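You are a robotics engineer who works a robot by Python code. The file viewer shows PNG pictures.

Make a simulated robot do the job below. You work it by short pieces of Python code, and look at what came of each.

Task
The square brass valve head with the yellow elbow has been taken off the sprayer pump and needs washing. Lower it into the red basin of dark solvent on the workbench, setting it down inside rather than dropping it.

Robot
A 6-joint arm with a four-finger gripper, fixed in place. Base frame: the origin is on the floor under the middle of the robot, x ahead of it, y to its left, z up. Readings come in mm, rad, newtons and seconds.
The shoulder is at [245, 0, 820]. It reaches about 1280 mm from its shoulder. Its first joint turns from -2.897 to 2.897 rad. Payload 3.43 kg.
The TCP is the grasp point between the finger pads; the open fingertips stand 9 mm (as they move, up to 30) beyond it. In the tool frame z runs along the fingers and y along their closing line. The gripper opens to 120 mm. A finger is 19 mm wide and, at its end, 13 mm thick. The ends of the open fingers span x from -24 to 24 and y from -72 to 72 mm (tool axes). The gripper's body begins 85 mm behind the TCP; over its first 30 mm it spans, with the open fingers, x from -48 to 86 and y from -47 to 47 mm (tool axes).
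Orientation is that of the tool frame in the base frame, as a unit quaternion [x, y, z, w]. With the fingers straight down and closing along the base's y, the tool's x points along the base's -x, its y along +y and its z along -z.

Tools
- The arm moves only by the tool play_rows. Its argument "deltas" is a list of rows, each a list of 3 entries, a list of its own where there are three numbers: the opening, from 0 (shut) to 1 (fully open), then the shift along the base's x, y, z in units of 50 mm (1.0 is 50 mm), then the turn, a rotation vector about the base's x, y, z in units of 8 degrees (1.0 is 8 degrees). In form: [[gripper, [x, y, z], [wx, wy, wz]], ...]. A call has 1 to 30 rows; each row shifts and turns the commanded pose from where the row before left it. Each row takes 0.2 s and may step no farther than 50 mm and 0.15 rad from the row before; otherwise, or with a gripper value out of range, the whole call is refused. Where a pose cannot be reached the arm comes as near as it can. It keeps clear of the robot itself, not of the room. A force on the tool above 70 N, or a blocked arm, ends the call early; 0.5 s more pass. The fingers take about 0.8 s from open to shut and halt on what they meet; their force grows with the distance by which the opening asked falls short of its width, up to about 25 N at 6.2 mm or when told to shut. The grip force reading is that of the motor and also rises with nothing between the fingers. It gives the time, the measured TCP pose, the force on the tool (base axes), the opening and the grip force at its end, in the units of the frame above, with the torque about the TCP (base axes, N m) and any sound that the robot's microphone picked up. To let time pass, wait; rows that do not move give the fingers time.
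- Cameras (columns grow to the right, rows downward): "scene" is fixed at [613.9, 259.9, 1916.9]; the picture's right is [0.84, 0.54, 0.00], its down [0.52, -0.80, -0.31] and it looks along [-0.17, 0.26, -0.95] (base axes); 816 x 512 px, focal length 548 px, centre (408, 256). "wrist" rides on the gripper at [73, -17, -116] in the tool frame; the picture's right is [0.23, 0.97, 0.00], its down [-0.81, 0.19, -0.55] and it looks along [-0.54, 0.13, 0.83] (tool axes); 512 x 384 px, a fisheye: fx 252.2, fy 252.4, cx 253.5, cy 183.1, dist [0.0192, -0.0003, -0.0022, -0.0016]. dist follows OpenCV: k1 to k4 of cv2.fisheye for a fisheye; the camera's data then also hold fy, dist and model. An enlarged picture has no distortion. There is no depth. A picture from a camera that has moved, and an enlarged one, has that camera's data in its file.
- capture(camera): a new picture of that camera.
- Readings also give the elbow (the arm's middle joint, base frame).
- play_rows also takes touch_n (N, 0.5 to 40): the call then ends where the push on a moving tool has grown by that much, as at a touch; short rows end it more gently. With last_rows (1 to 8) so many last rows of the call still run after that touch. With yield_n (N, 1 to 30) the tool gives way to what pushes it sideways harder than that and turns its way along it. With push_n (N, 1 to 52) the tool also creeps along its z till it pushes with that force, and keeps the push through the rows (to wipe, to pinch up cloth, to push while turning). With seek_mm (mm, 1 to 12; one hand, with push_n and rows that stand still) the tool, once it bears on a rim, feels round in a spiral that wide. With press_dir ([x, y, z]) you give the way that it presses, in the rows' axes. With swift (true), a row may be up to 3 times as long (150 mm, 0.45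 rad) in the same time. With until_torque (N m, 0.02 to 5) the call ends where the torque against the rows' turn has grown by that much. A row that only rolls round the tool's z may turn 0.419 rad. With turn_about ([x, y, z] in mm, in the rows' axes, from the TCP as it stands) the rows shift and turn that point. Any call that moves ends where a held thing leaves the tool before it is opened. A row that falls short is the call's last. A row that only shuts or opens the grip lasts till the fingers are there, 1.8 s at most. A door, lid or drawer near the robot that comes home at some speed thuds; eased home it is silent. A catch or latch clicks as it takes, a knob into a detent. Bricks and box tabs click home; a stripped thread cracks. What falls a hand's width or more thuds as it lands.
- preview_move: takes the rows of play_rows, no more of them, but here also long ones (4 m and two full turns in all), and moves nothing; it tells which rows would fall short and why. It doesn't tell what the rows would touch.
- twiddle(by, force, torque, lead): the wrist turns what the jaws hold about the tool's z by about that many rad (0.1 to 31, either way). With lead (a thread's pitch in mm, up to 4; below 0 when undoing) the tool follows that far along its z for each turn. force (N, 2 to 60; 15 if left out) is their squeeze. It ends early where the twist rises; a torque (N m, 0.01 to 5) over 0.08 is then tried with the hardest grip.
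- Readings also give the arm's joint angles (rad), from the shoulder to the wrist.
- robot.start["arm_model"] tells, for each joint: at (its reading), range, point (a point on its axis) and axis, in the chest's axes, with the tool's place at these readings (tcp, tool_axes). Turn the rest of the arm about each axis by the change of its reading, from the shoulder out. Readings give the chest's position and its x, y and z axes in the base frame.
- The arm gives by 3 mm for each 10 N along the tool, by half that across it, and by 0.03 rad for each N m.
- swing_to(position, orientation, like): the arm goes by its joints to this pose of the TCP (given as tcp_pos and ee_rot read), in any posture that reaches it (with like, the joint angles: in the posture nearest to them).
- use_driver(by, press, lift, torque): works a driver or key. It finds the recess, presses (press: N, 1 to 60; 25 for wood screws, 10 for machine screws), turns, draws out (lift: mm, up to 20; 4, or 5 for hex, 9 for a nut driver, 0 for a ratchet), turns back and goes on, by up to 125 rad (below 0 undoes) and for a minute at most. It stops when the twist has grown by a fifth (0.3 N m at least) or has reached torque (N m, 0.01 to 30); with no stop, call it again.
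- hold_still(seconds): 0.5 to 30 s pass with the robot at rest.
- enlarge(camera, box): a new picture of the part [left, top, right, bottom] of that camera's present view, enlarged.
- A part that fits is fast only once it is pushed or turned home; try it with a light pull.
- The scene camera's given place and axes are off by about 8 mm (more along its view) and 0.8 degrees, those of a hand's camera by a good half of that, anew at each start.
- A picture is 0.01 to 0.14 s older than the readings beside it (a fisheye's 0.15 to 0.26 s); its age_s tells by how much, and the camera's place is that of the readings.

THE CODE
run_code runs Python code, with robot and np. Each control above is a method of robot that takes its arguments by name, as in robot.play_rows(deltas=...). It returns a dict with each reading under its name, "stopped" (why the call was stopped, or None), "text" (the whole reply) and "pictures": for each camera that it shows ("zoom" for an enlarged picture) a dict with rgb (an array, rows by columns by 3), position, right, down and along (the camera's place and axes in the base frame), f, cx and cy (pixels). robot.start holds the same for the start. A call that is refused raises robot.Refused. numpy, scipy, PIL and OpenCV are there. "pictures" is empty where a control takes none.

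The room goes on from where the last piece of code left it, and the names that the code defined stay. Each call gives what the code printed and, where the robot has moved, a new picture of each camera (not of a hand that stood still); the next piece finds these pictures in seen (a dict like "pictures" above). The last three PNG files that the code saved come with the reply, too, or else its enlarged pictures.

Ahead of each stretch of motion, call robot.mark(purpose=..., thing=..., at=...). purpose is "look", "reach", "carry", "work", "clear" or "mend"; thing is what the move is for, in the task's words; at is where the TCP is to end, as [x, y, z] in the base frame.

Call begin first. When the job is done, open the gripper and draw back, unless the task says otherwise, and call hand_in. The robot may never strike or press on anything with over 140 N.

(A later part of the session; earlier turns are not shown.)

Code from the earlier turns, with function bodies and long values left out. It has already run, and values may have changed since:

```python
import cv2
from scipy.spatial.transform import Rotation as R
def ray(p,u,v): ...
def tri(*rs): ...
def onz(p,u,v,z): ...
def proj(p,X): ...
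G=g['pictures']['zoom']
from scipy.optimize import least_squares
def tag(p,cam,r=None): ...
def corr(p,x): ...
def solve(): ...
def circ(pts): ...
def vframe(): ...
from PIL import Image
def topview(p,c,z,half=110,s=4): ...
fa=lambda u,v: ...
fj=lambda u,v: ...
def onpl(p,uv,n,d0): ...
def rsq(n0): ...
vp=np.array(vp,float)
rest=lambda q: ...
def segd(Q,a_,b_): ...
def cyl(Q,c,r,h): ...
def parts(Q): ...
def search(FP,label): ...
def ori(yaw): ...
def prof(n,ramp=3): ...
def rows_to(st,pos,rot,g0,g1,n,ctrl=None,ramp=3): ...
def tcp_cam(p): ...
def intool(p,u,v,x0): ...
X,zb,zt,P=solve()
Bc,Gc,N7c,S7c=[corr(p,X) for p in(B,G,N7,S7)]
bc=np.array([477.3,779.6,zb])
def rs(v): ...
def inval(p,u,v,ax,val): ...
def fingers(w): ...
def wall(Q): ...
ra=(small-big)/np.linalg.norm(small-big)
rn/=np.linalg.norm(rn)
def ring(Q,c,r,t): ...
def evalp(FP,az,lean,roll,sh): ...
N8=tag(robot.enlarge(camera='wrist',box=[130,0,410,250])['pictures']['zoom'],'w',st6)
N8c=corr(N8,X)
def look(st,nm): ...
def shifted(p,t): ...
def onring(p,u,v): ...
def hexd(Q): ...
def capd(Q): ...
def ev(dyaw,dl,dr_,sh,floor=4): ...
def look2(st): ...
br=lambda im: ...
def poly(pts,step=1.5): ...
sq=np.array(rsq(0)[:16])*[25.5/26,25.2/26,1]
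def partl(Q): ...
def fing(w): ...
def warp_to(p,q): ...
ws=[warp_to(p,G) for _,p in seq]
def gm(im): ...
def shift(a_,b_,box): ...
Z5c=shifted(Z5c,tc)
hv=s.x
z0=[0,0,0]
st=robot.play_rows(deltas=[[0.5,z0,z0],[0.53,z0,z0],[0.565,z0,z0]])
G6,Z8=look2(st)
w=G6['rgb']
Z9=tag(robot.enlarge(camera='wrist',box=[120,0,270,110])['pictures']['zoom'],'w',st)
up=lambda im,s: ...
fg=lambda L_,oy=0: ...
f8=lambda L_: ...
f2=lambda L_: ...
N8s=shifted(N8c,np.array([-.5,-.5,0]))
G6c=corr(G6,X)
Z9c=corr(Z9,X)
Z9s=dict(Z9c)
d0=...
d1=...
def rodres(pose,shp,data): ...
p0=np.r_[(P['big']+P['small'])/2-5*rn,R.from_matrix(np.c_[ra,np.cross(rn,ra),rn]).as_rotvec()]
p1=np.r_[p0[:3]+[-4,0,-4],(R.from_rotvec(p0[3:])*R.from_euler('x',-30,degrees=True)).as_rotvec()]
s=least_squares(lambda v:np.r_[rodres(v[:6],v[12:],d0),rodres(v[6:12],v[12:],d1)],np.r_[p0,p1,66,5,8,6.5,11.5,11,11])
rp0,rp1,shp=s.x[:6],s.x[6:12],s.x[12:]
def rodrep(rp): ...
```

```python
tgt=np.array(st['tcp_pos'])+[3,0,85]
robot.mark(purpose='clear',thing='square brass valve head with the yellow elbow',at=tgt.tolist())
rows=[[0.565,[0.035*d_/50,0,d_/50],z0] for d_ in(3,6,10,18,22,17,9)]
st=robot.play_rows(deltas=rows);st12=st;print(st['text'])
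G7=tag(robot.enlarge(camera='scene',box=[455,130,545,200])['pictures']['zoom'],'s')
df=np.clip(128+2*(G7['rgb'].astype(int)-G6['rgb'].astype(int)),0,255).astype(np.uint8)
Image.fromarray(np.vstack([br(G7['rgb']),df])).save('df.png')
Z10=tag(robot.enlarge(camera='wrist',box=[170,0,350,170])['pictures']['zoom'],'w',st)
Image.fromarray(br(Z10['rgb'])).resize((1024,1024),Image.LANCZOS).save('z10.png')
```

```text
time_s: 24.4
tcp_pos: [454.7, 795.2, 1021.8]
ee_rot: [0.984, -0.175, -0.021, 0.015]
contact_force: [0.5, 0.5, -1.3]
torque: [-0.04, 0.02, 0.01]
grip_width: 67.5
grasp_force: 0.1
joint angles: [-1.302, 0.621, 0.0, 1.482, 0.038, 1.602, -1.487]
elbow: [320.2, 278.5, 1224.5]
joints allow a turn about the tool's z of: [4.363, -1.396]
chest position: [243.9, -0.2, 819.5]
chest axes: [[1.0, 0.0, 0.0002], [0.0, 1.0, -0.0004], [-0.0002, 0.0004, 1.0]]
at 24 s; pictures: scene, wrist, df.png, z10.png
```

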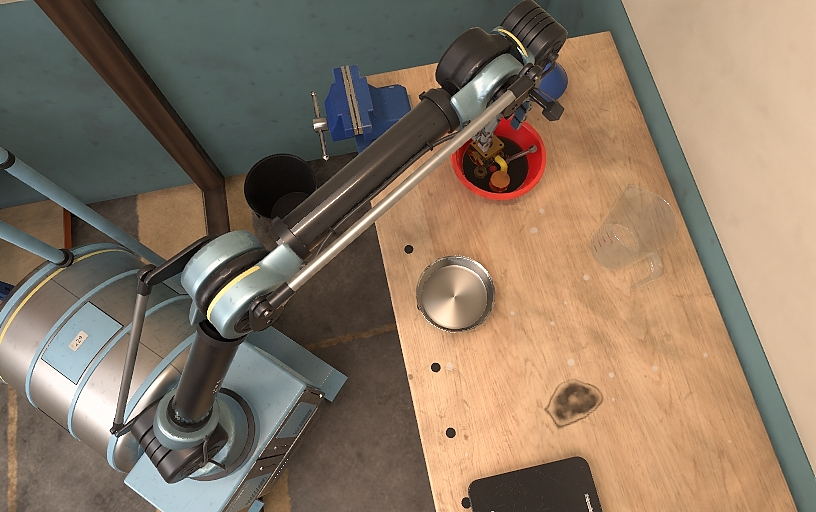

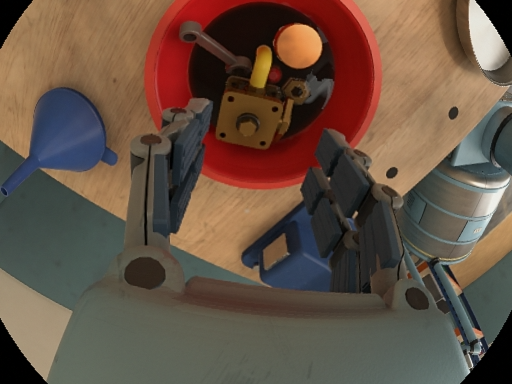

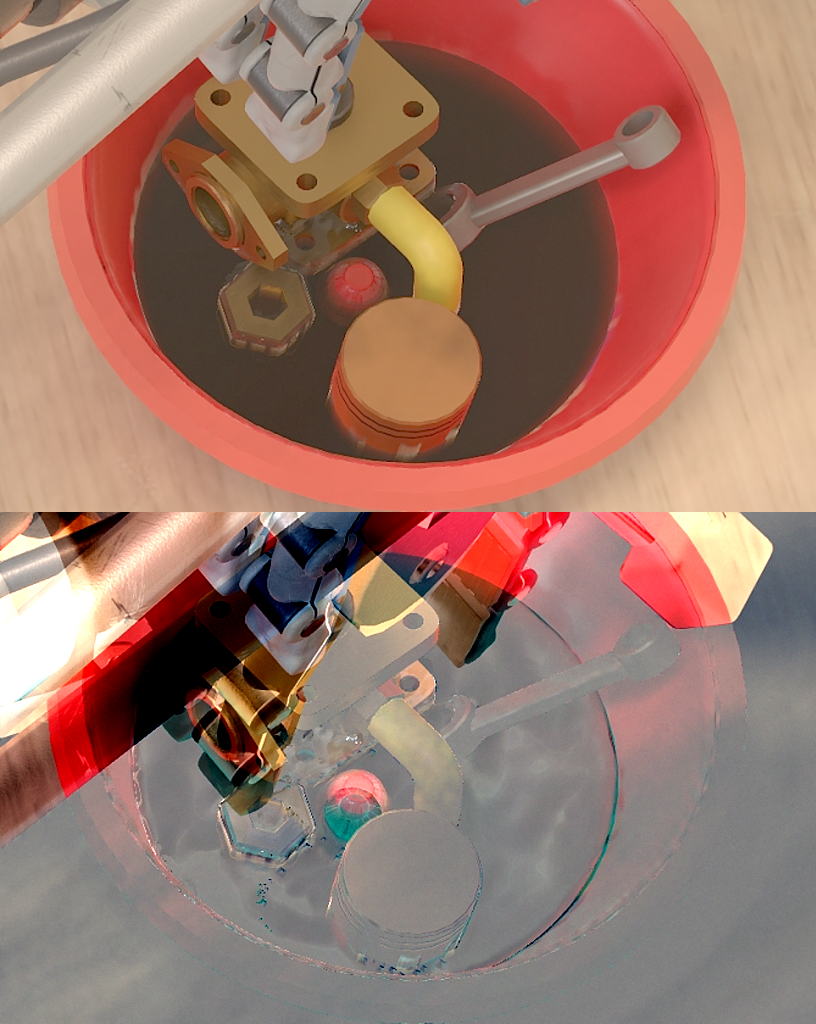

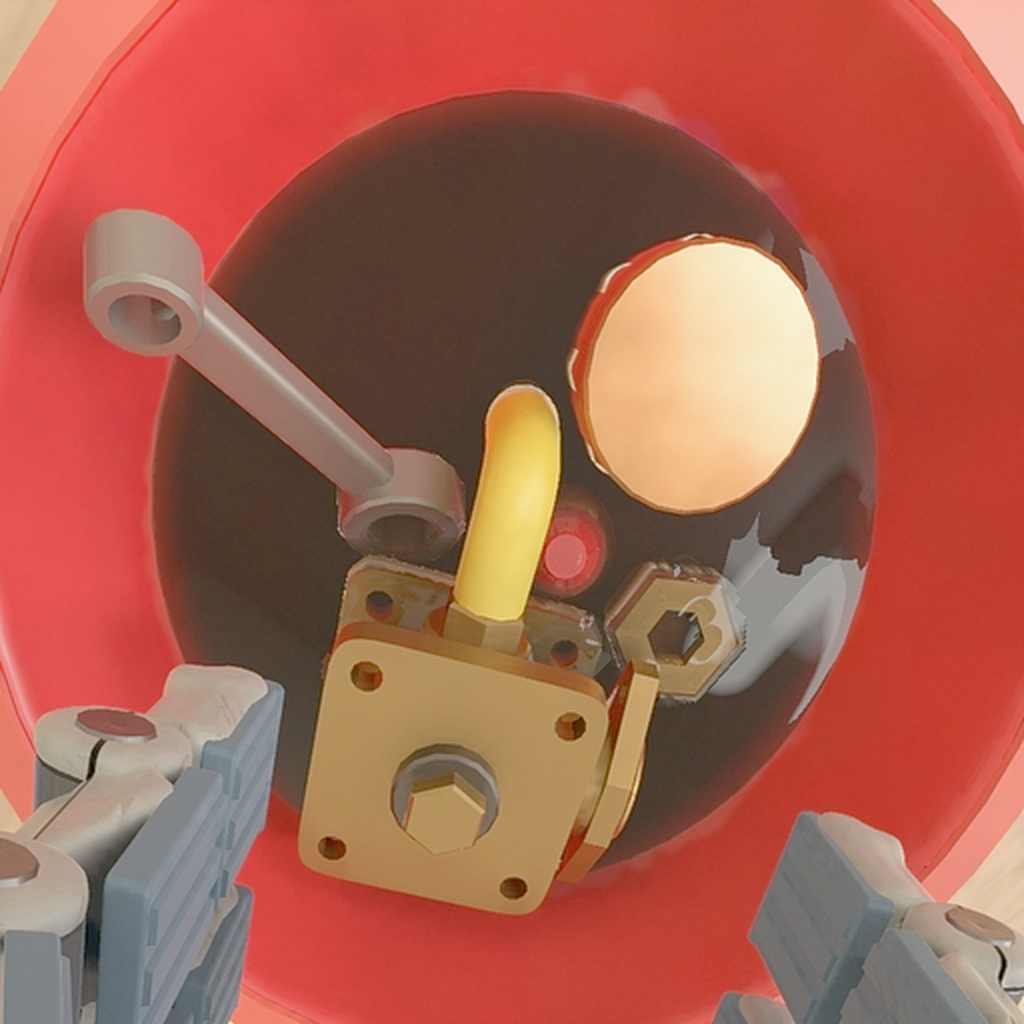

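```python
G7c=corr(G7,X);Z10c=corr(Z10,X);W10=corr(tag(seen['wrist'],'w',st),X)
ob=[(P['dogA'],W10,(392,172.5)),(P['dogB'],W10,(453.5,113))]
for q,p,uv in ob: print(proj(p,q),uv)
mp=[((19.05,18.6,0),Z10c,(572/2,726/2)),((19.05,-18.6,0),Z10c,(513/2,887/2)),((-19.05,18.6,0),Z10c,(367/2,675/2)),((-19.05,-18.6,0),Z10c,(332/2,848/2)),((-19.05,18.6,0),G7c,(413,109)),((19.05,18.6,0),G7c,(307,181)),((19.05,-18.6,0),G7c,(221,97))]
s=least_squares(rs,hv);hv=s.x;HR=R.from_rotvec(hv[3:]);print(s.fun,'valve',hv[:3]-bc,HR.as_euler('ZYX',degrees=True))
print('basin shift px',[shift(G['rgb'],G7['rgb'],b_) for b_ in((520,250,780,510),(40,200,200,480),(680,0,780,200))])
bs=onz(Gc,400-1.23*3.6,260-3.49*3.6,zb+66)-onz(Gc,400,260,zb+66);bc2=bc+bs;print('basin moved',bs)
d2=d1[:4]+[('sh',Z10c,f2([(135,295),(165,302),(181,322),(172,341),(150,344),(120,333),(109,312)])),('sb',Z10c,f2([(85,232),(110,211),(140,210),(175,224),(198,248)])),('bb',Z10c,f2([(405,449),(435,455),(457,474)])),('bt',Z10c,f2([(343,525),(370,507),(410,502),(450,517)]))]
s=least_squares(lambda v:rodres(v,shp,d2),rp1);rp2=s.x;print(s.fun.std());rodrep(rp2)
rp=(rp1+rp2)/2;RR=R.from_rotvec(rp[3:]);se=rp[:3]+RR.apply([shp[0]/2,0,0]);q=se-bc2;azs=np.degrees(np.arctan2(q[1],q[0]));print('small end',se,q,np.hypot(*q[:2]),azs)
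def fing_tool(w):
    f_=fingers(w);return np.c_[f_[:,0],f_[:,1],29-f_[:,2]]
gp=np.array([18.5,0,24.])   # the eye's place between the near pads, tool axes
Vtop=HR.apply(np.vstack([poly(sq,3),vp]))+hv[:3]
from scipy.spatial.distance import cdist
def clr(Rt_,pt,w):
    Fq=Rt_.apply(fing_tool(w)-gp)+pt;return round(wall(Fq-bc2).min(),1),round(cdist(Fq,Vtop).min(),1)
def pickR(al,lean,az0=40):
    return R.from_rotvec(np.radians(al)*RR.apply([1,0,0]))*R.from_euler('ZY',[az0,lean],degrees=True)*ori(180)
for lean in(0,10,20):
  for al in(0,-6,-12):
    Rp=pickR(al,lean);o=[]
    for ph in(-16,-10,-4):
        Rf=R.from_euler('ZYX',[42,-56,ph],degrees=True);sf=bc2+[72.5*np.cos(np.radians(azs)),72.5*np.sin(np.radians(azs)),71.3]
        o.append((ph,clr(Rf*RR.inv()*Rp,sf,25)))
    print(lean,al,'pick',clr(Rp,se,26),'release',o)
```

```text
[390.73 173.01] (392, 172.5)
[451.72 113.47] (453.5, 113)
[-1.2   0.64  0.83  0.3  -0.01  0.74  0.59 -0.7   0.74 -0.02 -0.43  0.84
  0.39 -0.31] valve [-36.08  21.34  44.48] [-110.74   -0.51    8.98]
basin shift px [array([-0.87, -3.75], dtype=float32), array([-1.35, -3.7 ], dtype=float32), array([-1.05, -2.8 ], dtype=float32)]
basin moved [-2.88  2.59  0.  ]
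0.47101742141950714
pos [28.68 38.63 37.96] ZYX [ 36.86 -41.37 -31.06] total 34.72113526569573 rotvec [-21.69 -14.42 -22.96] tilt of up 25.870089407930188 ends [48.13 53.21 59.36] [ 9.24 24.05 16.55]
small end [525.16 831.96 941.4 ] [50.74 49.77 60.23] 71.07543479939694 44.44861379587074
0 0 pick (np.float64(0.2), np.float64(13.1)) release [(-16, (np.float64(-1.3), np.float64(16.6))), (-10, (np.float64(-3.1), np.float64(18.2))), (-4, (np.float64(-4.8), np.float64(19.9)))]
0 -6 pick (np.float64(-1.7), np.float64(13.0)) release [(-16, (np.float64(0.6), np.float64(15.6))), (-10, (np.float64(-1.3), np.float64(16.6))), (-4, (np.float64(-3.1), np.float64(18.2)))]
0 -12 pick (np.float64(-3.4), np.float64(13.7)) release [(-16, (np.float64(2.4), np.float64(15.5))), (-10, (np.float64(0.6), np.float64(15.6))), (-4, (np.float64(-1.3), np.float64(16.6)))]
10 0 pick (np.float64(0.5), np.float64(17.9)) release [(-16, (np.float64(-1.2), np.float64(22.2))), (-10, (np.float64(-3.0), np.float64(23.8))), (-4, (np.float64(-4.7), np.float64(25.8)))]
10 -6 pick (np.float64(-1.4), np.float64(17.4)) release [(-16, (np.float64(0.7), np.float64(20.8))), (-10, (np.float64(-1.2), np.float64(22.2))), (-4, (np.float64(-3.0), np.float64(23.8)))]
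10 -12 pick (np.float64(-3.1), np.float64(17.4)) release [(-16, (np.float64(2.7), np.float64(19.9))), (-10, (np.float64(0.7), np.float64(20.8))), (-4, (np.float64(-1.2), np.float64(22.2)))]
20 0 pick (np.float64(0.6), np.float64(24.5)) release [(-16, (np.float64(-1.0), np.float64(28.8))), (-10, (np.float64(-2.8), np.float64(30.5))), (-4, (np.float64(-4.4), np.float64(32.5)))]
20 -6 pick (np.float64(-1.6), np.float64(23.9)) release [(-16, (np.float64(0.9), np.float64(27.2))), (-10, (np.float64(-1.0), np.float64(28.8))), (-4, (np.float64(-2.8), np.float64(30.5)))]
20 -12 pick (np.float64(-3.7), np.float64(23.6)) release [(-16, (np.float64(3.0), np.float64(25.7))), (-10, (np.float64(0.9), np.float64(27.2))), (-4, (np.float64(-1.0), np.float64(28.8)))]
at 24 s; pictures: none, as the robot has not moved
```

```python
gp=np.array([19,0,24.5])
for al in(3,0,-5,-10):
  for az0 in(42,46,50,54,58):
    Rp=pickR(al,10,az0);o=[]
    cl=RR.inv().apply(Rp.apply([0,-1,0]))
    for psi,ph,da in((40,-20,3),(40,-15,3),(40,-15,6)):
        Rf=R.from_euler('ZYX',[psi,-57,ph],degrees=True);sf=bc2+[71.5*np.cos(np.radians(azs+da)),71.5*np.sin(np.radians(azs+da)),72]
        o.append(float(clr(Rf*RR.inv()*Rp,sf,23)[0]))
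    print(al,az0,'axis in rod',cl,round(float(np.degrees(np.arcsin(cl[2])))),'pick',[float(t) for t in clr(Rp,se,24.5)],'release',o)
```

```text
3 42 axis in rod [-0.07  0.79  0.61] 38 pick [2.8, 18.5] release [2.2, 0.7, 1.6]
3 46 axis in rod [-0.12  0.76  0.64] 40 pick [1.4, 18.9] release [1.2, -0.3, 0.5]
3 50 axis in rod [-0.17  0.72  0.67] 42 pick [-0.0, 19.2] release [0.4, -1.3, -0.5]
3 54 axis in rod [-0.22  0.68  0.7 ] 44 pick [-1.3, 19.7] release [0.9, 0.1, 0.1]
3 58 axis in rod [-0.27  0.63  0.72] 46 pick [-2.6, 20.5] release [0.9, -0.1, 0.5]
0 42 axis in rod [-0.07  0.82  0.57] 35 pick [2.0, 18.0] release [3.2, 1.6, 2.6]
0 46 axis in rod [-0.12  0.79  0.6 ] 37 pick [2.3, 18.2] release [1.9, 0.5, 1.5]
0 50 axis in rod [-0.17  0.75  0.64] 39 pick [0.9, 18.5] release [1.0, 0.1, 0.3]
0 54 axis in rod [-0.22  0.71  0.66] 42 pick [-0.4, 19.0] release [1.5, 0.6, 0.6]
0 58 axis in rod [-0.27  0.67  0.69] 44 pick [-1.7, 19.7] release [1.5, 0.5, 1.0]
-5 42 axis in rod [-0.07  0.87  0.49] 30 pick [0.5, 17.6] release [4.7, 3.2, 4.3]
-5 46 axis in rod [-0.12  0.84  0.53] 32 pick [1.9, 17.3] release [3.3, 1.9, 2.9]
-5 50 axis in rod [-0.17  0.81  0.57] 35 pick [2.6, 17.8] release [2.0, 1.0, 1.6]
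-5 54 axis in rod [-0.22  0.77  0.6 ] 37 pick [1.1, 17.8] release [2.4, 1.5, 1.5]
-5 58 axis in rod [-0.27  0.73  0.63] 39 pick [-0.2, 18.5] release [2.3, 1.5, 2.0]
-10 42 axis in rod [-0.07  0.91  0.42] 25 pick [-1.0, 17.2] release [5.3, 4.7, 5.7]
-10 46 axis in rod [-0.12  0.88  0.46] 27 pick [0.4, 16.8] release [4.8, 3.3, 4.4]
-10 50 axis in rod [-0.17  0.85  0.49] 30 pick [1.8, 16.8] release [3.4, 2.0, 3.0]
-10 54 axis in rod [-0.22  0.82  0.53] 32 pick [2.8, 17.1] release [3.4, 2.4, 2.4]
-10 58 axis in rod [-0.27  0.78  0.56] 34 pick [1.4, 17.3] release [3.3, 2.3, 2.9]
at 24 s; pictures: none, as the robot has not moved
```

```python
import itertools
F24=fing_tool(24.5)-gp;F23=fing_tool(23)-gp;res_=[]
def final(psi,th,ph,da,rr):
    Rf=R.from_euler('ZYX',[psi,-th,ph],degrees=True)
    return Rf,bc2+[rr*np.cos(np.radians(azs+da)),rr*np.sin(np.radians(azs+da)),17.4+shp[0]*np.sin(np.radians(th))]
for al,az0,lean in itertools.product((-5,-10,-15,-20),(48,51,54,57,60),(5,15,25)):
    Rp=pickR(al,lean,az0);cl=RR.inv().apply(Rp.apply([0,-1,0]));ca=np.degrees(np.arcsin(cl[2]))
    if not 27<=ca<=37: continue
    cp_=wall(Rp.apply(F24)+se-bc2).min()
    for psi,th,da in itertools.product((32,36,40),(56,59),(-4,0,4,8)):
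        Rf,sf=final(psi,th,-5,da,70.5);cr=wall((Rf*RR.inv()*Rp).apply(F23)+sf-bc2).min()
        ft=sf-Rf.apply([shp[0],0,0]);fv=(ft-hv[:3])@np.array([.935,-.353,0])
        res_.append((round(min(cp_,cr),1),al,az0,lean,round(ca),psi,th,da,round(cp_,1),round(cr,1),round(fv,1)))
res_.sort(key=lambda t:-t[0])
for r_ in [t for t in res_ if t[-1]>46][:15]:print([float(t) for t in r_])
```

```text
[2.7, -15.0, 57.0, 5.0, 29.0, 32.0, 59.0, 0.0, 2.7, 3.3, 47.1]
[2.4, -10.0, 54.0, 5.0, 32.0, 32.0, 59.0, 0.0, 2.7, 2.4, 47.1]
[2.4, -15.0, 57.0, 5.0, 29.0, 32.0, 59.0, -4.0, 2.7, 2.4, 51.5]
[2.4, -15.0, 57.0, 5.0, 29.0, 36.0, 59.0, 0.0, 2.7, 2.4, 49.0]
[2.4, -15.0, 57.0, 5.0, 29.0, 40.0, 59.0, 4.0, 2.7, 2.4, 46.4]
[2.2, -15.0, 60.0, 5.0, 31.0, 32.0, 59.0, 0.0, 2.2, 2.6, 47.1]
[2.1, -10.0, 54.0, 5.0, 32.0, 32.0, 59.0, -4.0, 2.7, 2.1, 51.5]
[2.1, -10.0, 54.0, 5.0, 32.0, 36.0, 59.0, 0.0, 2.7, 2.1, 49.0]
[2.1, -10.0, 54.0, 5.0, 32.0, 40.0, 59.0, 4.0, 2.7, 2.1, 46.4]
[2.0, -10.0, 51.0, 5.0, 30.0, 32.0, 59.0, -4.0, 2.0, 2.0, 51.5]
[2.0, -10.0, 51.0, 5.0, 30.0, 32.0, 59.0, 0.0, 2.0, 2.0, 47.1]
[2.0, -10.0, 51.0, 5.0, 30.0, 36.0, 59.0, -4.0, 2.0, 2.0, 53.4]
[2.0, -10.0, 51.0, 5.0, 30.0, 36.0, 59.0, 0.0, 2.0, 2.0, 49.0]
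[2.0, -10.0, 51.0, 5.0, 30.0, 40.0, 59.0, 0.0, 2.0, 2.0, 51.0]
[2.0, -10.0, 51.0, 5.0, 30.0, 40.0, 59.0, 4.0, 2.0, 2.0, 46.4]
at 24 s; pictures: none, as the robot has not moved
```

```python
def plan(al,az0,lean,psi,th,ph,da,rr):
    Rp=pickR(al,lean,az0);Rf,sf=final(psi,th,ph,da,rr);Rrel=Rf*RR.inv()*Rp
    tp=se-Rp.apply(gp);tr=sf-Rrel.apply(gp)
    ft=sf-Rf.apply([shp[0],0,0])
    print('clear',wall(Rp.apply(F24)+se-bc2).min().round(1),wall(Rrel.apply(F23)+sf-bc2).min().round(1),'foot v',((ft-hv[:3])@np.array([.935,-.353,0])).round(1),'axis',np.degrees(np.arcsin(RR.inv().apply(Rp.apply([0,-1,0]))[2])).round(),'hand',(Rp*ori(180).inv()).as_euler('ZYX',degrees=True),(Rrel*ori(180).inv()).as_euler('ZYX',degrees=True),'from start',np.degrees((Rf*R.from_rotvec(rp0[3:]).inv()).magnitude()).round(1))
    rws=[[.2,((tp-st['tcp_pos'])/50).tolist(),((Rp*R.from_quat(st['ee_rot']).inv()).as_rotvec()/np.radians(8)).tolist()],[.2,((tr-tp)/50).tolist(),((Rrel*Rp.inv()).as_rotvec()/np.radians(8)).tolist()]]
    print(robot.preview_move(deltas=rws)['text'])
    return Rp,tp,Rrel,tr
for a_ in[(-11,54,5,36,58.5,-7,0,70.5),(-11,54,5,32,58.5,-7,-1,70.5),(-11,53,5,31,58.5,-9,-2,70.5)]:
    print(a_);plan(*a_)
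```

```text
(-11, 54, 5, 36, 58.5, -7, 0, 70.5)
clear 2.8 2.5 foot v 48.7 axis 31.0 hand [45.81  6.87 -8.  ] [ 63.45 -13.46   1.53] from start 19.3
every row is in reach
(-11, 54, 5, 32, 58.5, -7, -1, 70.5)
clear 2.8 2.5 foot v 47.9 axis 31.0 hand [45.81  6.87 -8.  ] [ 59.45 -13.46   1.53] from start 21.4
every row is in reach
(-11, 53, 5, 31, 58.5, -9, -2, 70.5)
clear 2.4 2.7 foot v 48.5 axis 30.0 hand [44.82  6.74 -8.04] [ 55.95 -12.98   0.89] from start 23.5
every row is in reach
at 24 s; pictures: scene, wrist
```

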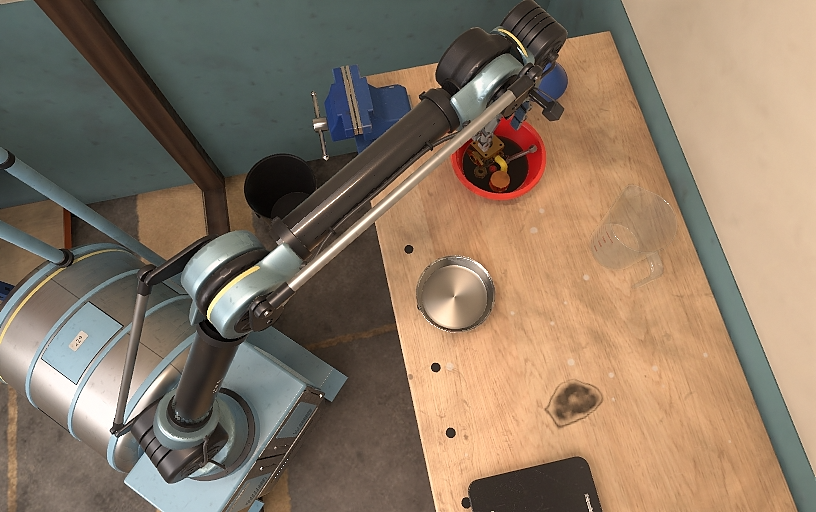

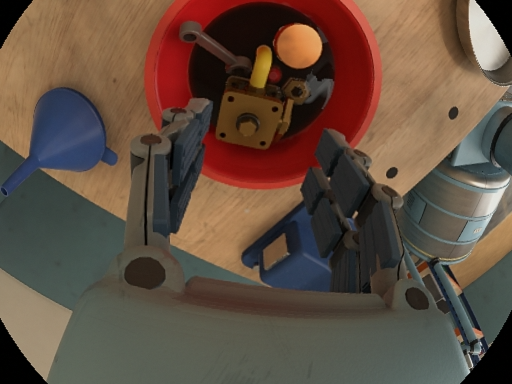

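```python
Rp=pickR(-11,5,54);tp=se-Rp.apply(gp+[0,2,0])
tgt=tp+[0,0,22]
rows,pts=rows_to(st,tgt,Rp,0.565,0.207,11,ctrl=[[tgt[0],tgt[1],1022]],ramp=2)
print(tp,max(np.linalg.norm(r[2])*np.radians(8) for r in rows))
robot.mark(purpose='mend',thing='rod leaning in the red basin',at=tp.tolist())
st=robot.play_rows(deltas=rows);st13=st;print(st['text'])
def look3(st):
    Za=tag(robot.enlarge(camera='wrist',box=[200,60,340,200])['pictures']['zoom'],'w',st)
    Image.fromarray(br(Za['rgb'])).resize((1024,1024),Image.LANCZOS).save('za.png')
    Sa=tag(robot.enlarge(camera='scene',box=[465,112,555,182])['pictures']['zoom'],'s')
    Image.fromarray(up(Sa['rgb'][60:512,250:780],2)).save('sa.png')
    return Za,Sa
Za,Sa=look3(st)
Zac=corr(Za,X)
print('small hole centre',2*proj(Zac,se+RR.apply([0,0,shp[5]/2])),'h3',2*proj(Zac,HR.apply([-19.05,18.6,0])+hv[:3]))
print('eye in tool',Za['R'].T@(se-tcp_cam(Za)))
```

```text
[510.14 824.25 967.48] 0.1296541182629145
time_s: 27.1
tcp_pos: [510.8, 824.0, 988.3]
ee_rot: [0.916, 0.391, -0.028, 0.088]
contact_force: [0.1, -0.5, -1.0]
torque: [0.02, 0.02, -0.03]
grip_width: 26.3
grasp_force: 0.1
joint angles: [-1.279, 0.841, 0.0, 1.398, -0.07, 1.74, -2.676]
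elbow: [351.5, 354.6, 1154.2]
joints allow a turn about the tool's z of: [5.585, -0.349]
chest position: [243.8, -0.3, 819.5]
chest axes: [[1.0, 0.0, 0.0002], [0.0, 1.0, -0.0003], [-0.0002, 0.0003, 1.0]]
small hole centre [432.37 422.8 ] h3 [ 85.67 733.24]
eye in tool [21.63  0.22 45.83]
at 27 s; pictures: scene, wrist, za.png, sa.png
```

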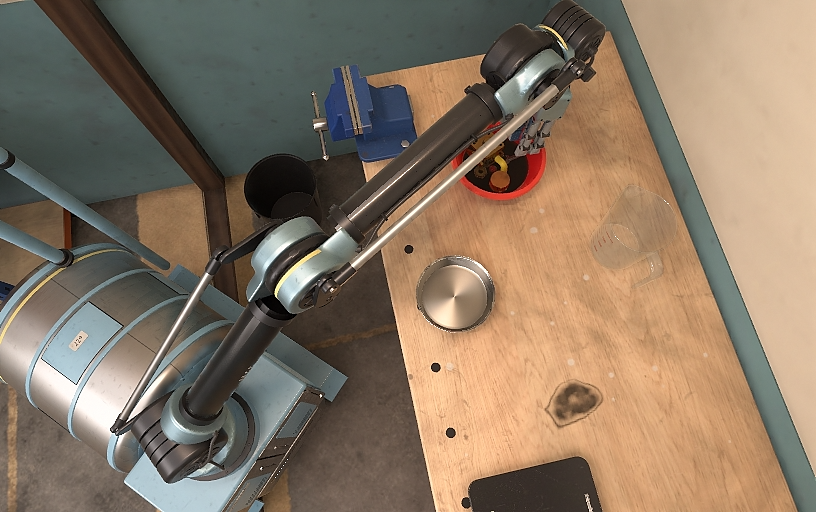

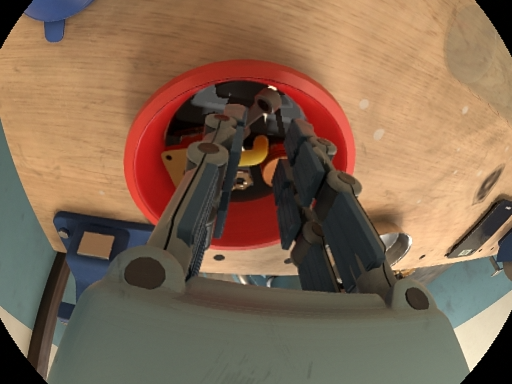

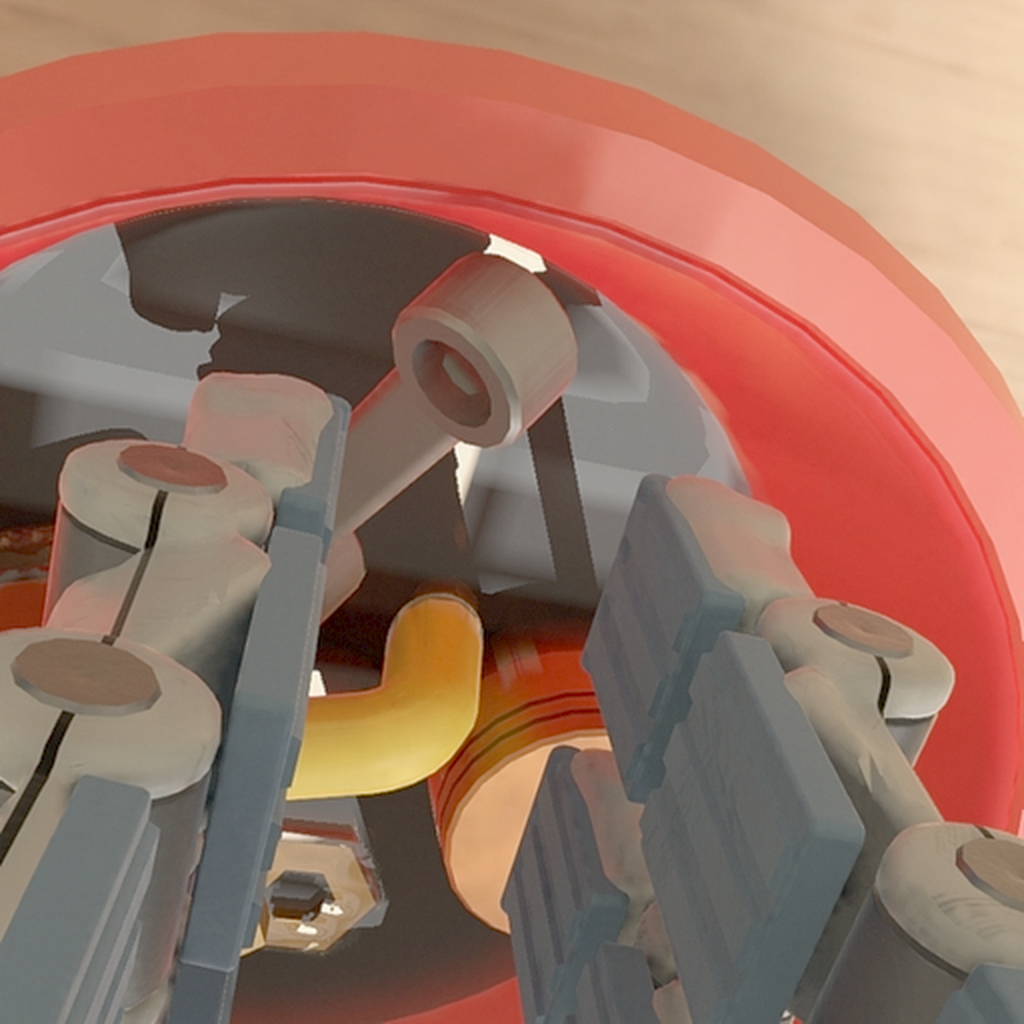

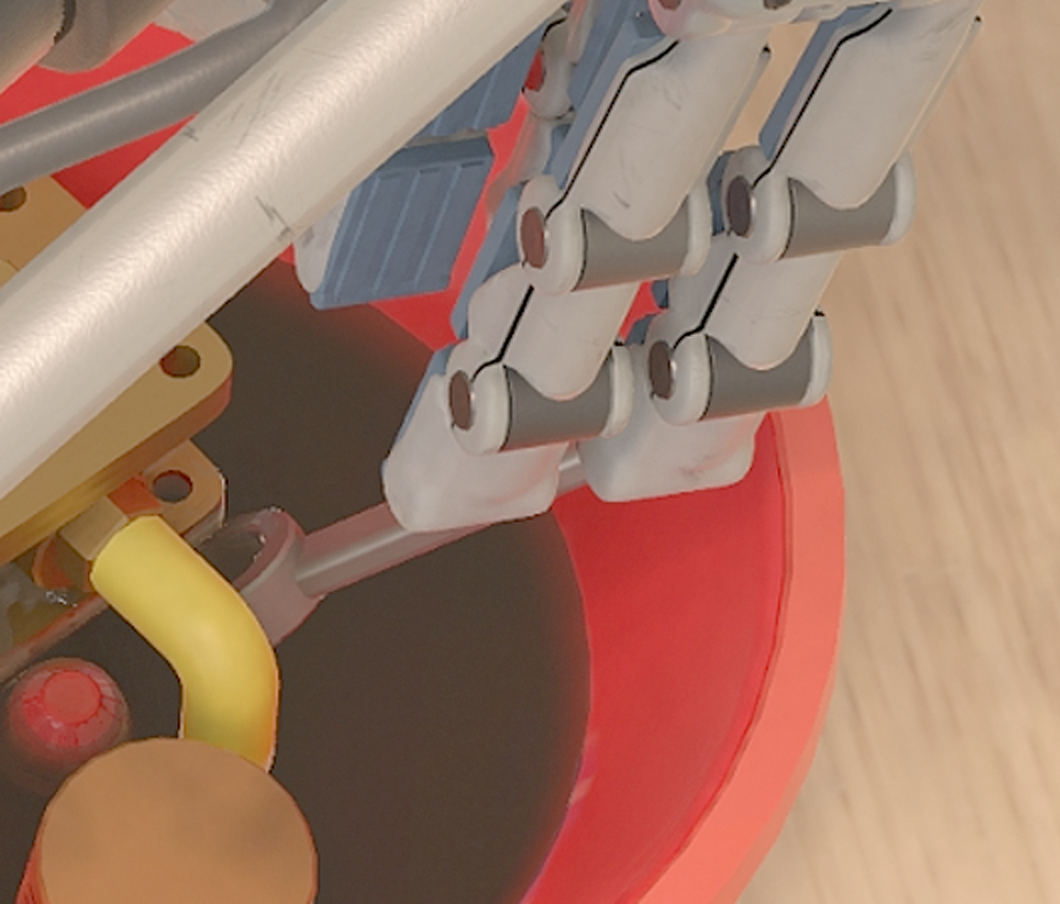

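```python
Wa=corr(tag(seen['wrist'],'w',st),X);Sac=corr(Sa,X)
for n in('s1','dogA','dogB','sp7','s2'):print(n,proj(Wa,P[n]))
for n,u,v,x0 in[('Ltip',350,404,23),('Rtip',645,478,23),('Rtip',581,660,6),('R2tip',554,749,-6),('R2tip',501,905,-23),('Lout',199,380,22),('Rout',789,530,22),('Lj3',173,468,24.5),('Rj3',862,629,24.5),('Lj2',86,673,24.5)]: print(n,intool(Za,u/2,v/2,x0))
sh_pts=f2([(430,338),(460,352),(485,385),(492,412),(478,428),(450,420),(422,392),(411,362)]);sb_pts=f2([(480,253),(520,264),(555,295),(577,345)])
rim_pts=f2([(0,231),(110,197),(230,178),(350,177),(480,191),(610,221),(740,282),(850,365),(940,462),(1000,570)])
def rimres(p,L_): return np.array([np.linalg.norm((onz(p,u,v,zb+66.5)-bc2)[:2])-85.2 for u,v in L_])
def rs2(t):
    p=shifted(Zac,t);w=shifted(Wa,t)
    return np.r_[rodres(rp,shp,[('sh',p,sh_pts),('sb',p,sb_pts)]),rimres(p,rim_pts),(proj(w,P['s1'])-[378.5,134.5])]
s=least_squares(rs2,np.zeros(3));ta=s.x;print(ta,s.fun)
print('eye in tool',Za['R'].T@(se-tcp_cam(Za)-ta))
fs=lambda u,v:((u+.5)/2-.5+250,(v+.5)/2-.5+60)
for n,u,v,x0 in[('j3 far',463,399,-24.5),('j3 near',661,368,4.5),('j2 far',535,236,-24.5),('j2 near',739,203,4.5),('L tip corner',318,308,-23),('L tip corner',450,293,-6)]:
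    o,d=ray(Sac,*fs(u,v));o=Za['R'].T@(o-tcp_cam(Za)-ta);d=Za['R'].T@d
    y0=-11.3 if n[0]=='L' else 27
    print(n,o+d*(y0-o[1])/d[1],d)
```

```text
s1 [376.07 137.79]
dogA [216.88 259.33]
dogB [286.84 262.6 ]
sp7 [100.51 195.03]
s2 [462.88 113.3 ]
Ltip [ 23.   -11.17  27.22]
Rtip [23.   15.31 26.67]
Rtip [ 6.   14.57 24.53]
R2tip [-6.   16.09 29.93]
R2tip [-23.    15.32  26.84]
Lout [ 22.  -24.1  27. ]
Rout [22.   28.76 25.16]
Lj3 [ 24.5  -23.39  -2.87]
Rj3 [24.5  27.56 -2.51]
Lj2 [ 24.5  -24.2  -36.31]
[-3.69 -4.98 -3.41] [-0.64 -0.33 -0.07  0.52  0.75  0.41  0.09 -0.32 -1.2  -0.79 -0.42 -0.04
 -0.12  0.33  0.58  0.56  0.66  0.98  0.76  0.3   0.26  0.17  0.97  0.23]
eye in tool [27.31 -0.03 41.63]
j3 far [-23.22  27.    -8.54] [ 0.39 -0.53  0.76]
j3 near [ 4.08 27.   -8.77] [ 0.41 -0.52  0.75]
j2 far [-22.61  27.   -40.98] [ 0.4  -0.54  0.74]
j2 near [  4.66  27.   -41.58] [ 0.42 -0.53  0.73]
L tip corner [-22.73 -11.3   20.69] [ 0.38 -0.54  0.75]
L tip corner [ -3.54 -11.3   21.72] [ 0.39 -0.54  0.75]
at 27 s; pictures: none, as the robot has not moved
```

```python
pins=[((-24.5,27.4,-2.7),(463,399)),((4.5,27.4,-2.7),(661,368)),((-24.5,28,-36.3),(535,236)),((4.5,28,-36.3),(739,203)),((-23,-11.2,27),(318,308))]
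def rotated(p,t,rv):
    q=dict(p);q['position']=p['position']+t;M_=R.from_rotvec(rv).as_matrix()
    for k in('right','down','along'):q[k]=M_@p[k]
    return q
def rs3(v):
    t,rv,dr=v[:3],v[3:6],v[6:9];p=rotated(Zac,t,rv);w=rotated(Wa,t,rv);M_=R.from_rotvec(rv).as_matrix()
    pr=[(proj(Sac,p['position']+M_@(tcp_cam(Za)+Za['R']@np.array(m_)-Zac['position']))-fs(*uv))/3.7 for m_,uv in pins]
    rq=rp+np.r_[dr,0,0,0]
    return np.r_[rodres(rq,shp,[('sh',p,sh_pts),('sb',p,sb_pts)]),rimres(p,rim_pts),(proj(w,P['s1'])-[378.5,134.5]),(proj(w,P['dogA'])-[219,257.5]),np.concatenate(pr),rv/0.01,rodres(rq,shp,d1[:2]+d1[4:6])*.5]
s=least_squares(rs3,np.zeros(9));v=s.x;print(v[:3],np.degrees(v[3:6]),v[6:],s.fun)
M_=R.from_rotvec(v[3:6]).as_matrix()
eye_t=Za['R'].T@(M_.T@(se+v[6:]-Zac['position']-v[:3])+Zac['position']-tcp_cam(Za));print('eye in tool',eye_t)
for z_ in(42,45,48):
    o,d=ray(Zac,485/2,350/2);o=Za['R'].T@(o-tcp_cam(Za));d=Za['R'].T@d;print(o+d*(z_-o[2])/d[2])
```

```text
[-3.37 -4.08  2.84] [ 0.41  0.19 -0.12] [-0.6  -1.1   1.31] [ 0.17 -0.07 -0.24 -0.1   0.11  0.18  0.26  0.29 -0.04 -0.11 -0.07 -0.17
 -0.05  0.21  0.3   0.17  0.2   0.55  0.41  0.12  0.36  0.62 -0.01 -0.73
 -0.53 -0.42 -1.    0.11  0.63 -0.   -1.1   0.14  0.53  0.28 -0.07 -0.36
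  0.72  0.33 -0.21  0.2   0.32  0.27  0.24  0.04 -0.28 -0.12 -0.01  0.31
  0.3   0.26  0.16 -0.06  0.09  0.08  0.11  0.04 -0.1  -0.19 -0.19 -0.18
  0.    0.02 -0.01  0.05 -0.01  0.03  0.1 ]
eye in tool [25.45  1.27 46.59]
[26.58  0.55 42.  ]
[25.86  0.89 45.  ]
[25.15  1.24 48.  ]
at 27 s; pictures: none, as the robot has not moved
```

```python
dv=Za['R']@(eye_t-np.array([18.7,2.05,22.7]));print(dv)
tgt=np.array(st['tcp_pos'])+dv
rows,pts=rows_to(st,tgt,None,0.207,0.207,7,ctrl=[tgt+[0,0,12]],ramp=2)
robot.mark(purpose='mend',thing='rod leaning in the red basin',at=tgt.tolist())
st=robot.play_rows(deltas=rows,touch_n=2.5);st14=st;print(st['text'])
Zb,Sb=look3(st)
print(shift(Sa['rgb'],Sb['rgb'],(520,380,700,510)))
```

```text
[  4.53   0.96 -24.4 ]
time_s: 29.2
tcp_pos: [515.6, 823.8, 964.6]
ee_rot: [0.916, 0.39, -0.027, 0.088]
contact_force: [-0.5, 0.0, -0.9]
torque: [0.02, 0.02, 0.0]
grip_width: 26.3
grasp_force: 0.1
joint angles: [-1.274, 0.836, 0.0, 1.457, -0.07, 1.74, -2.679]
elbow: [353.7, 354.6, 1153.8]
joints allow a turn about the tool's z of: [5.585, -0.175]
chest position: [243.9, -0.3, 819.5]
chest axes: [[1.0, 0.0, 0.0002], [0.0, 1.0, -0.0003], [-0.0002, 0.0003, 1.0]]
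[ 0.03 -0.04]
at 29 s; pictures: scene, wrist, za.png, sa.png
```

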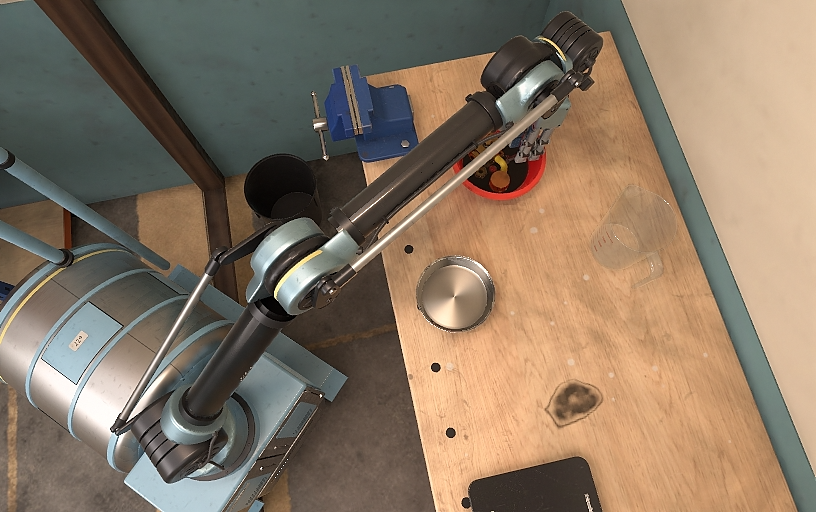

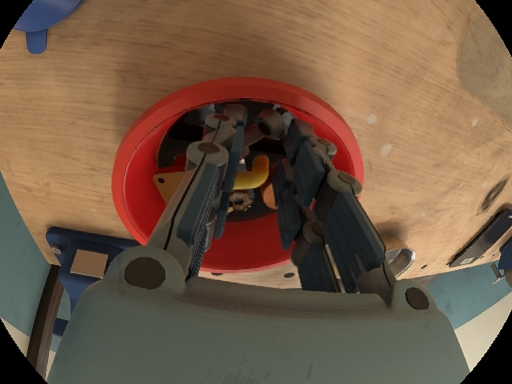

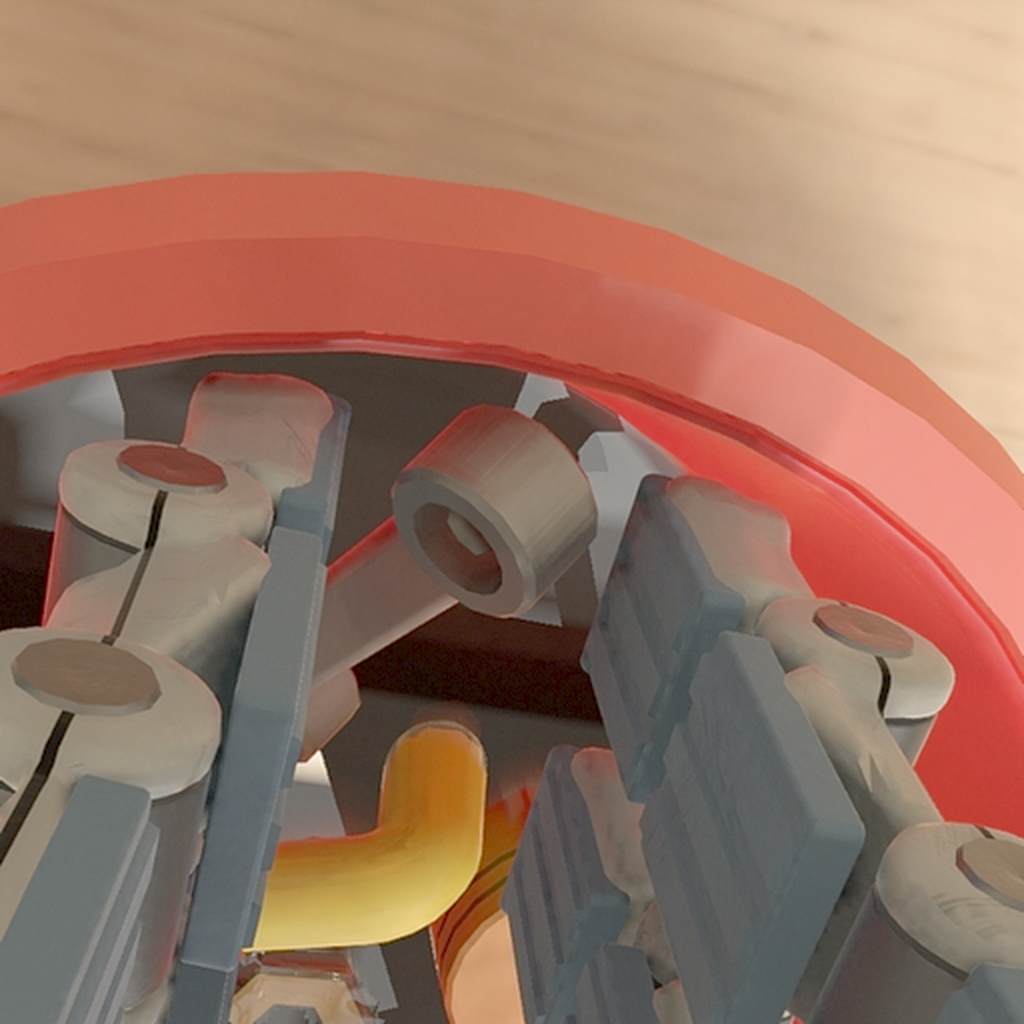

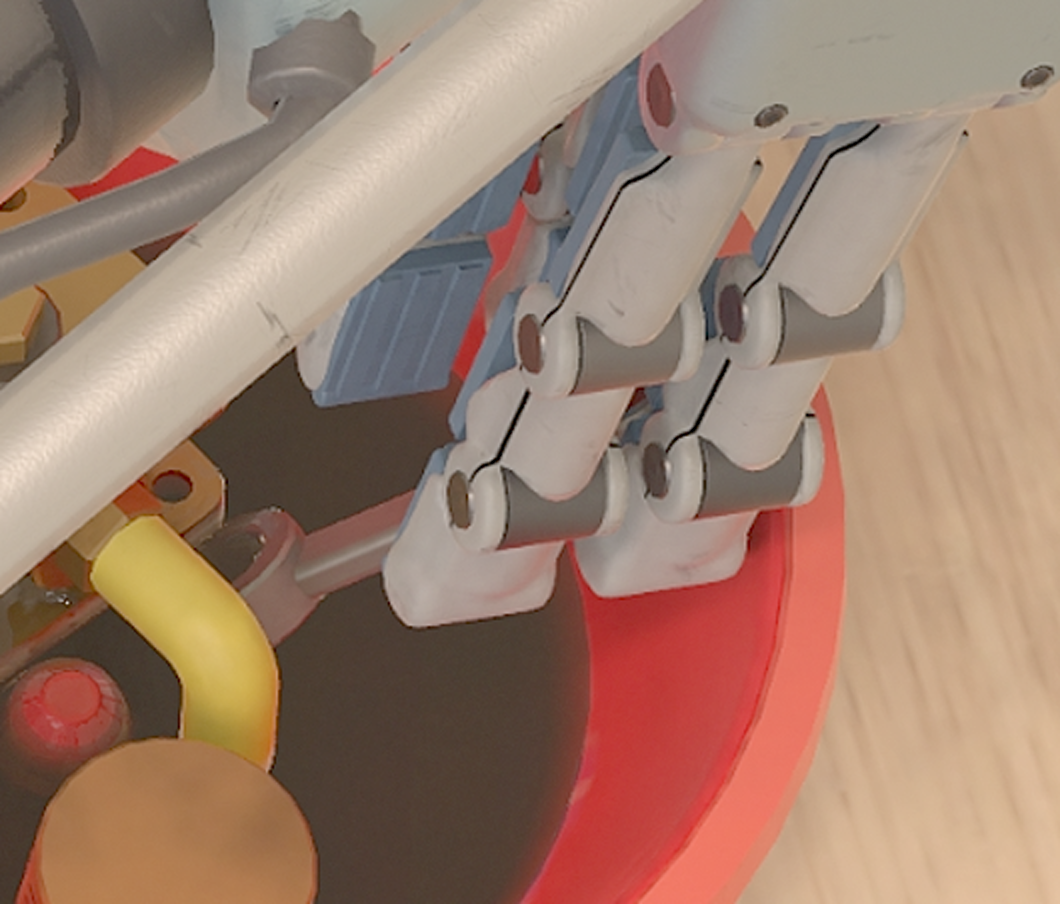

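```python
def toolcam(p):
    q=corr(p,X);o=dict(q);o['position']=p['R'].T@(q['position']-tcp_cam(p))
    for k in('right','down','along'):o[k]=p['R'].T@q[k]
    return o
Zbt=toolcam(Zb);Zbc=corr(Zb,X);Sbc=corr(Sb,X);Wb=corr(tag(seen['wrist'],'w',st),X)
sh_b=f2([(432,502),(465,515),(492,545),(503,578),(488,595),(455,585),(425,555),(411,522)]);sb_b=f2([(485,405),(515,409),(548,428),(578,462),(597,512)])
rim_b=f2([(0,377),(110,352),(230,334),(360,332),(490,345),(620,375),(760,434),(850,493),(940,575),(1010,675)])
pins_b=[(m_,uv) for (m_,_),uv in zip(pins,[(461,500),(656,469),(531,342),(732,310),(320,406)])]
def rs4(v):
    t,rv,dr=v[:3],v[3:6],v[6:9];p=rotated(Zbc,t,rv);w=rotated(Wb,t,rv);M_=R.from_rotvec(rv).as_matrix()
    pr=[(proj(Sbc,p['position']+M_@(tcp_cam(Zb)+Zb['R']@np.array(m_)-Zbc['position']))-fs(*uv))/3.7 for m_,uv in pins_b]
    rq=rp+np.r_[dr,0,0,0]
    return np.r_[rodres(rq,shp,[('sh',p,sh_b),('sb',p,sb_b)]),rimres(p,rim_b),(proj(w,P['s1'])-[386,150.5]),np.concatenate(pr),rv/0.01,rodres(rq,shp,d1[:2]+d1[4:6])*.5]
s=least_squares(rs4,np.zeros(9));v=s.x;print(v[:3],np.degrees(v[3:6]),v[6:],s.fun.std())
M_=R.from_rotvec(v[3:6]).as_matrix()
eye_t=Zb['R'].T@(M_.T@(se+v[6:]-Zbc['position']-v[:3])+Zbc['position']-tcp_cam(Zb));print('eye in tool',eye_t)
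se_now=se+v[6:];print('eye',se_now-bc2,'foot',se_now-RR.apply([shp[0],0,0])-bc2)
Rrt=Zb['R'].T@RR.as_matrix();a_=np.linspace(0,2*np.pi,72)
pts_=np.vstack([np.c_[7.67*np.cos(a_),7.67*np.sin(a_),np.full(72,z_)] for z_ in(-4.6,4.6)])@Rrt.T+eye_t
print('contacts',pts_[pts_[:,1].argmin()],pts_[pts_[:,1].argmax()])
```

```text
[-4.47 -1.17  0.31] [0.38 0.21 0.34] [-0.44 -1.15  1.49] 0.28935546638481474
eye in tool [18.4   2.59 22.14]
eye [50.29 48.62 61.72] foot [11.65 19.84 18.45]
contacts [18.23 -6.36 22.27] [18.31 11.53 22.23]
at 29 s; pictures: none, as the robot has not moved
```

```python
robot.mark(purpose='mend',thing='rod leaning in the red basin',at=st['tcp_pos'])
st=robot.play_rows(deltas=[[0.155,z0,z0],[0.105,z0,z0]]);st15=st;print(st['text'])
Zc,Sc=look3(st)
```

```text
time_s: 30.3
tcp_pos: [515.6, 824.0, 965.0]
ee_rot: [0.916, 0.39, -0.029, 0.087]
contact_force: [-0.3, -0.4, 0.8]
mean force: [0.22, 0.02, 0.37]
torque: [-0.01, 0.03, -0.03]
grip_width: 18.9
grasp_force: 23.3
joint angles: [-1.274, 0.836, 0.0, 1.456, -0.07, 1.74, -2.679]
elbow: [352.1, 353.7, 1151.4]
joints allow a turn about the tool's z of: [5.585, -0.175]
chest position: [243.8, -0.3, 819.5]
chest axes: [[1.0, 0.0, 0.0002], [0.0, 1.0, -0.0003], [-0.0002, 0.0003, 1.0]]
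at 30 s; pictures: scene, wrist, za.png, sa.png
```

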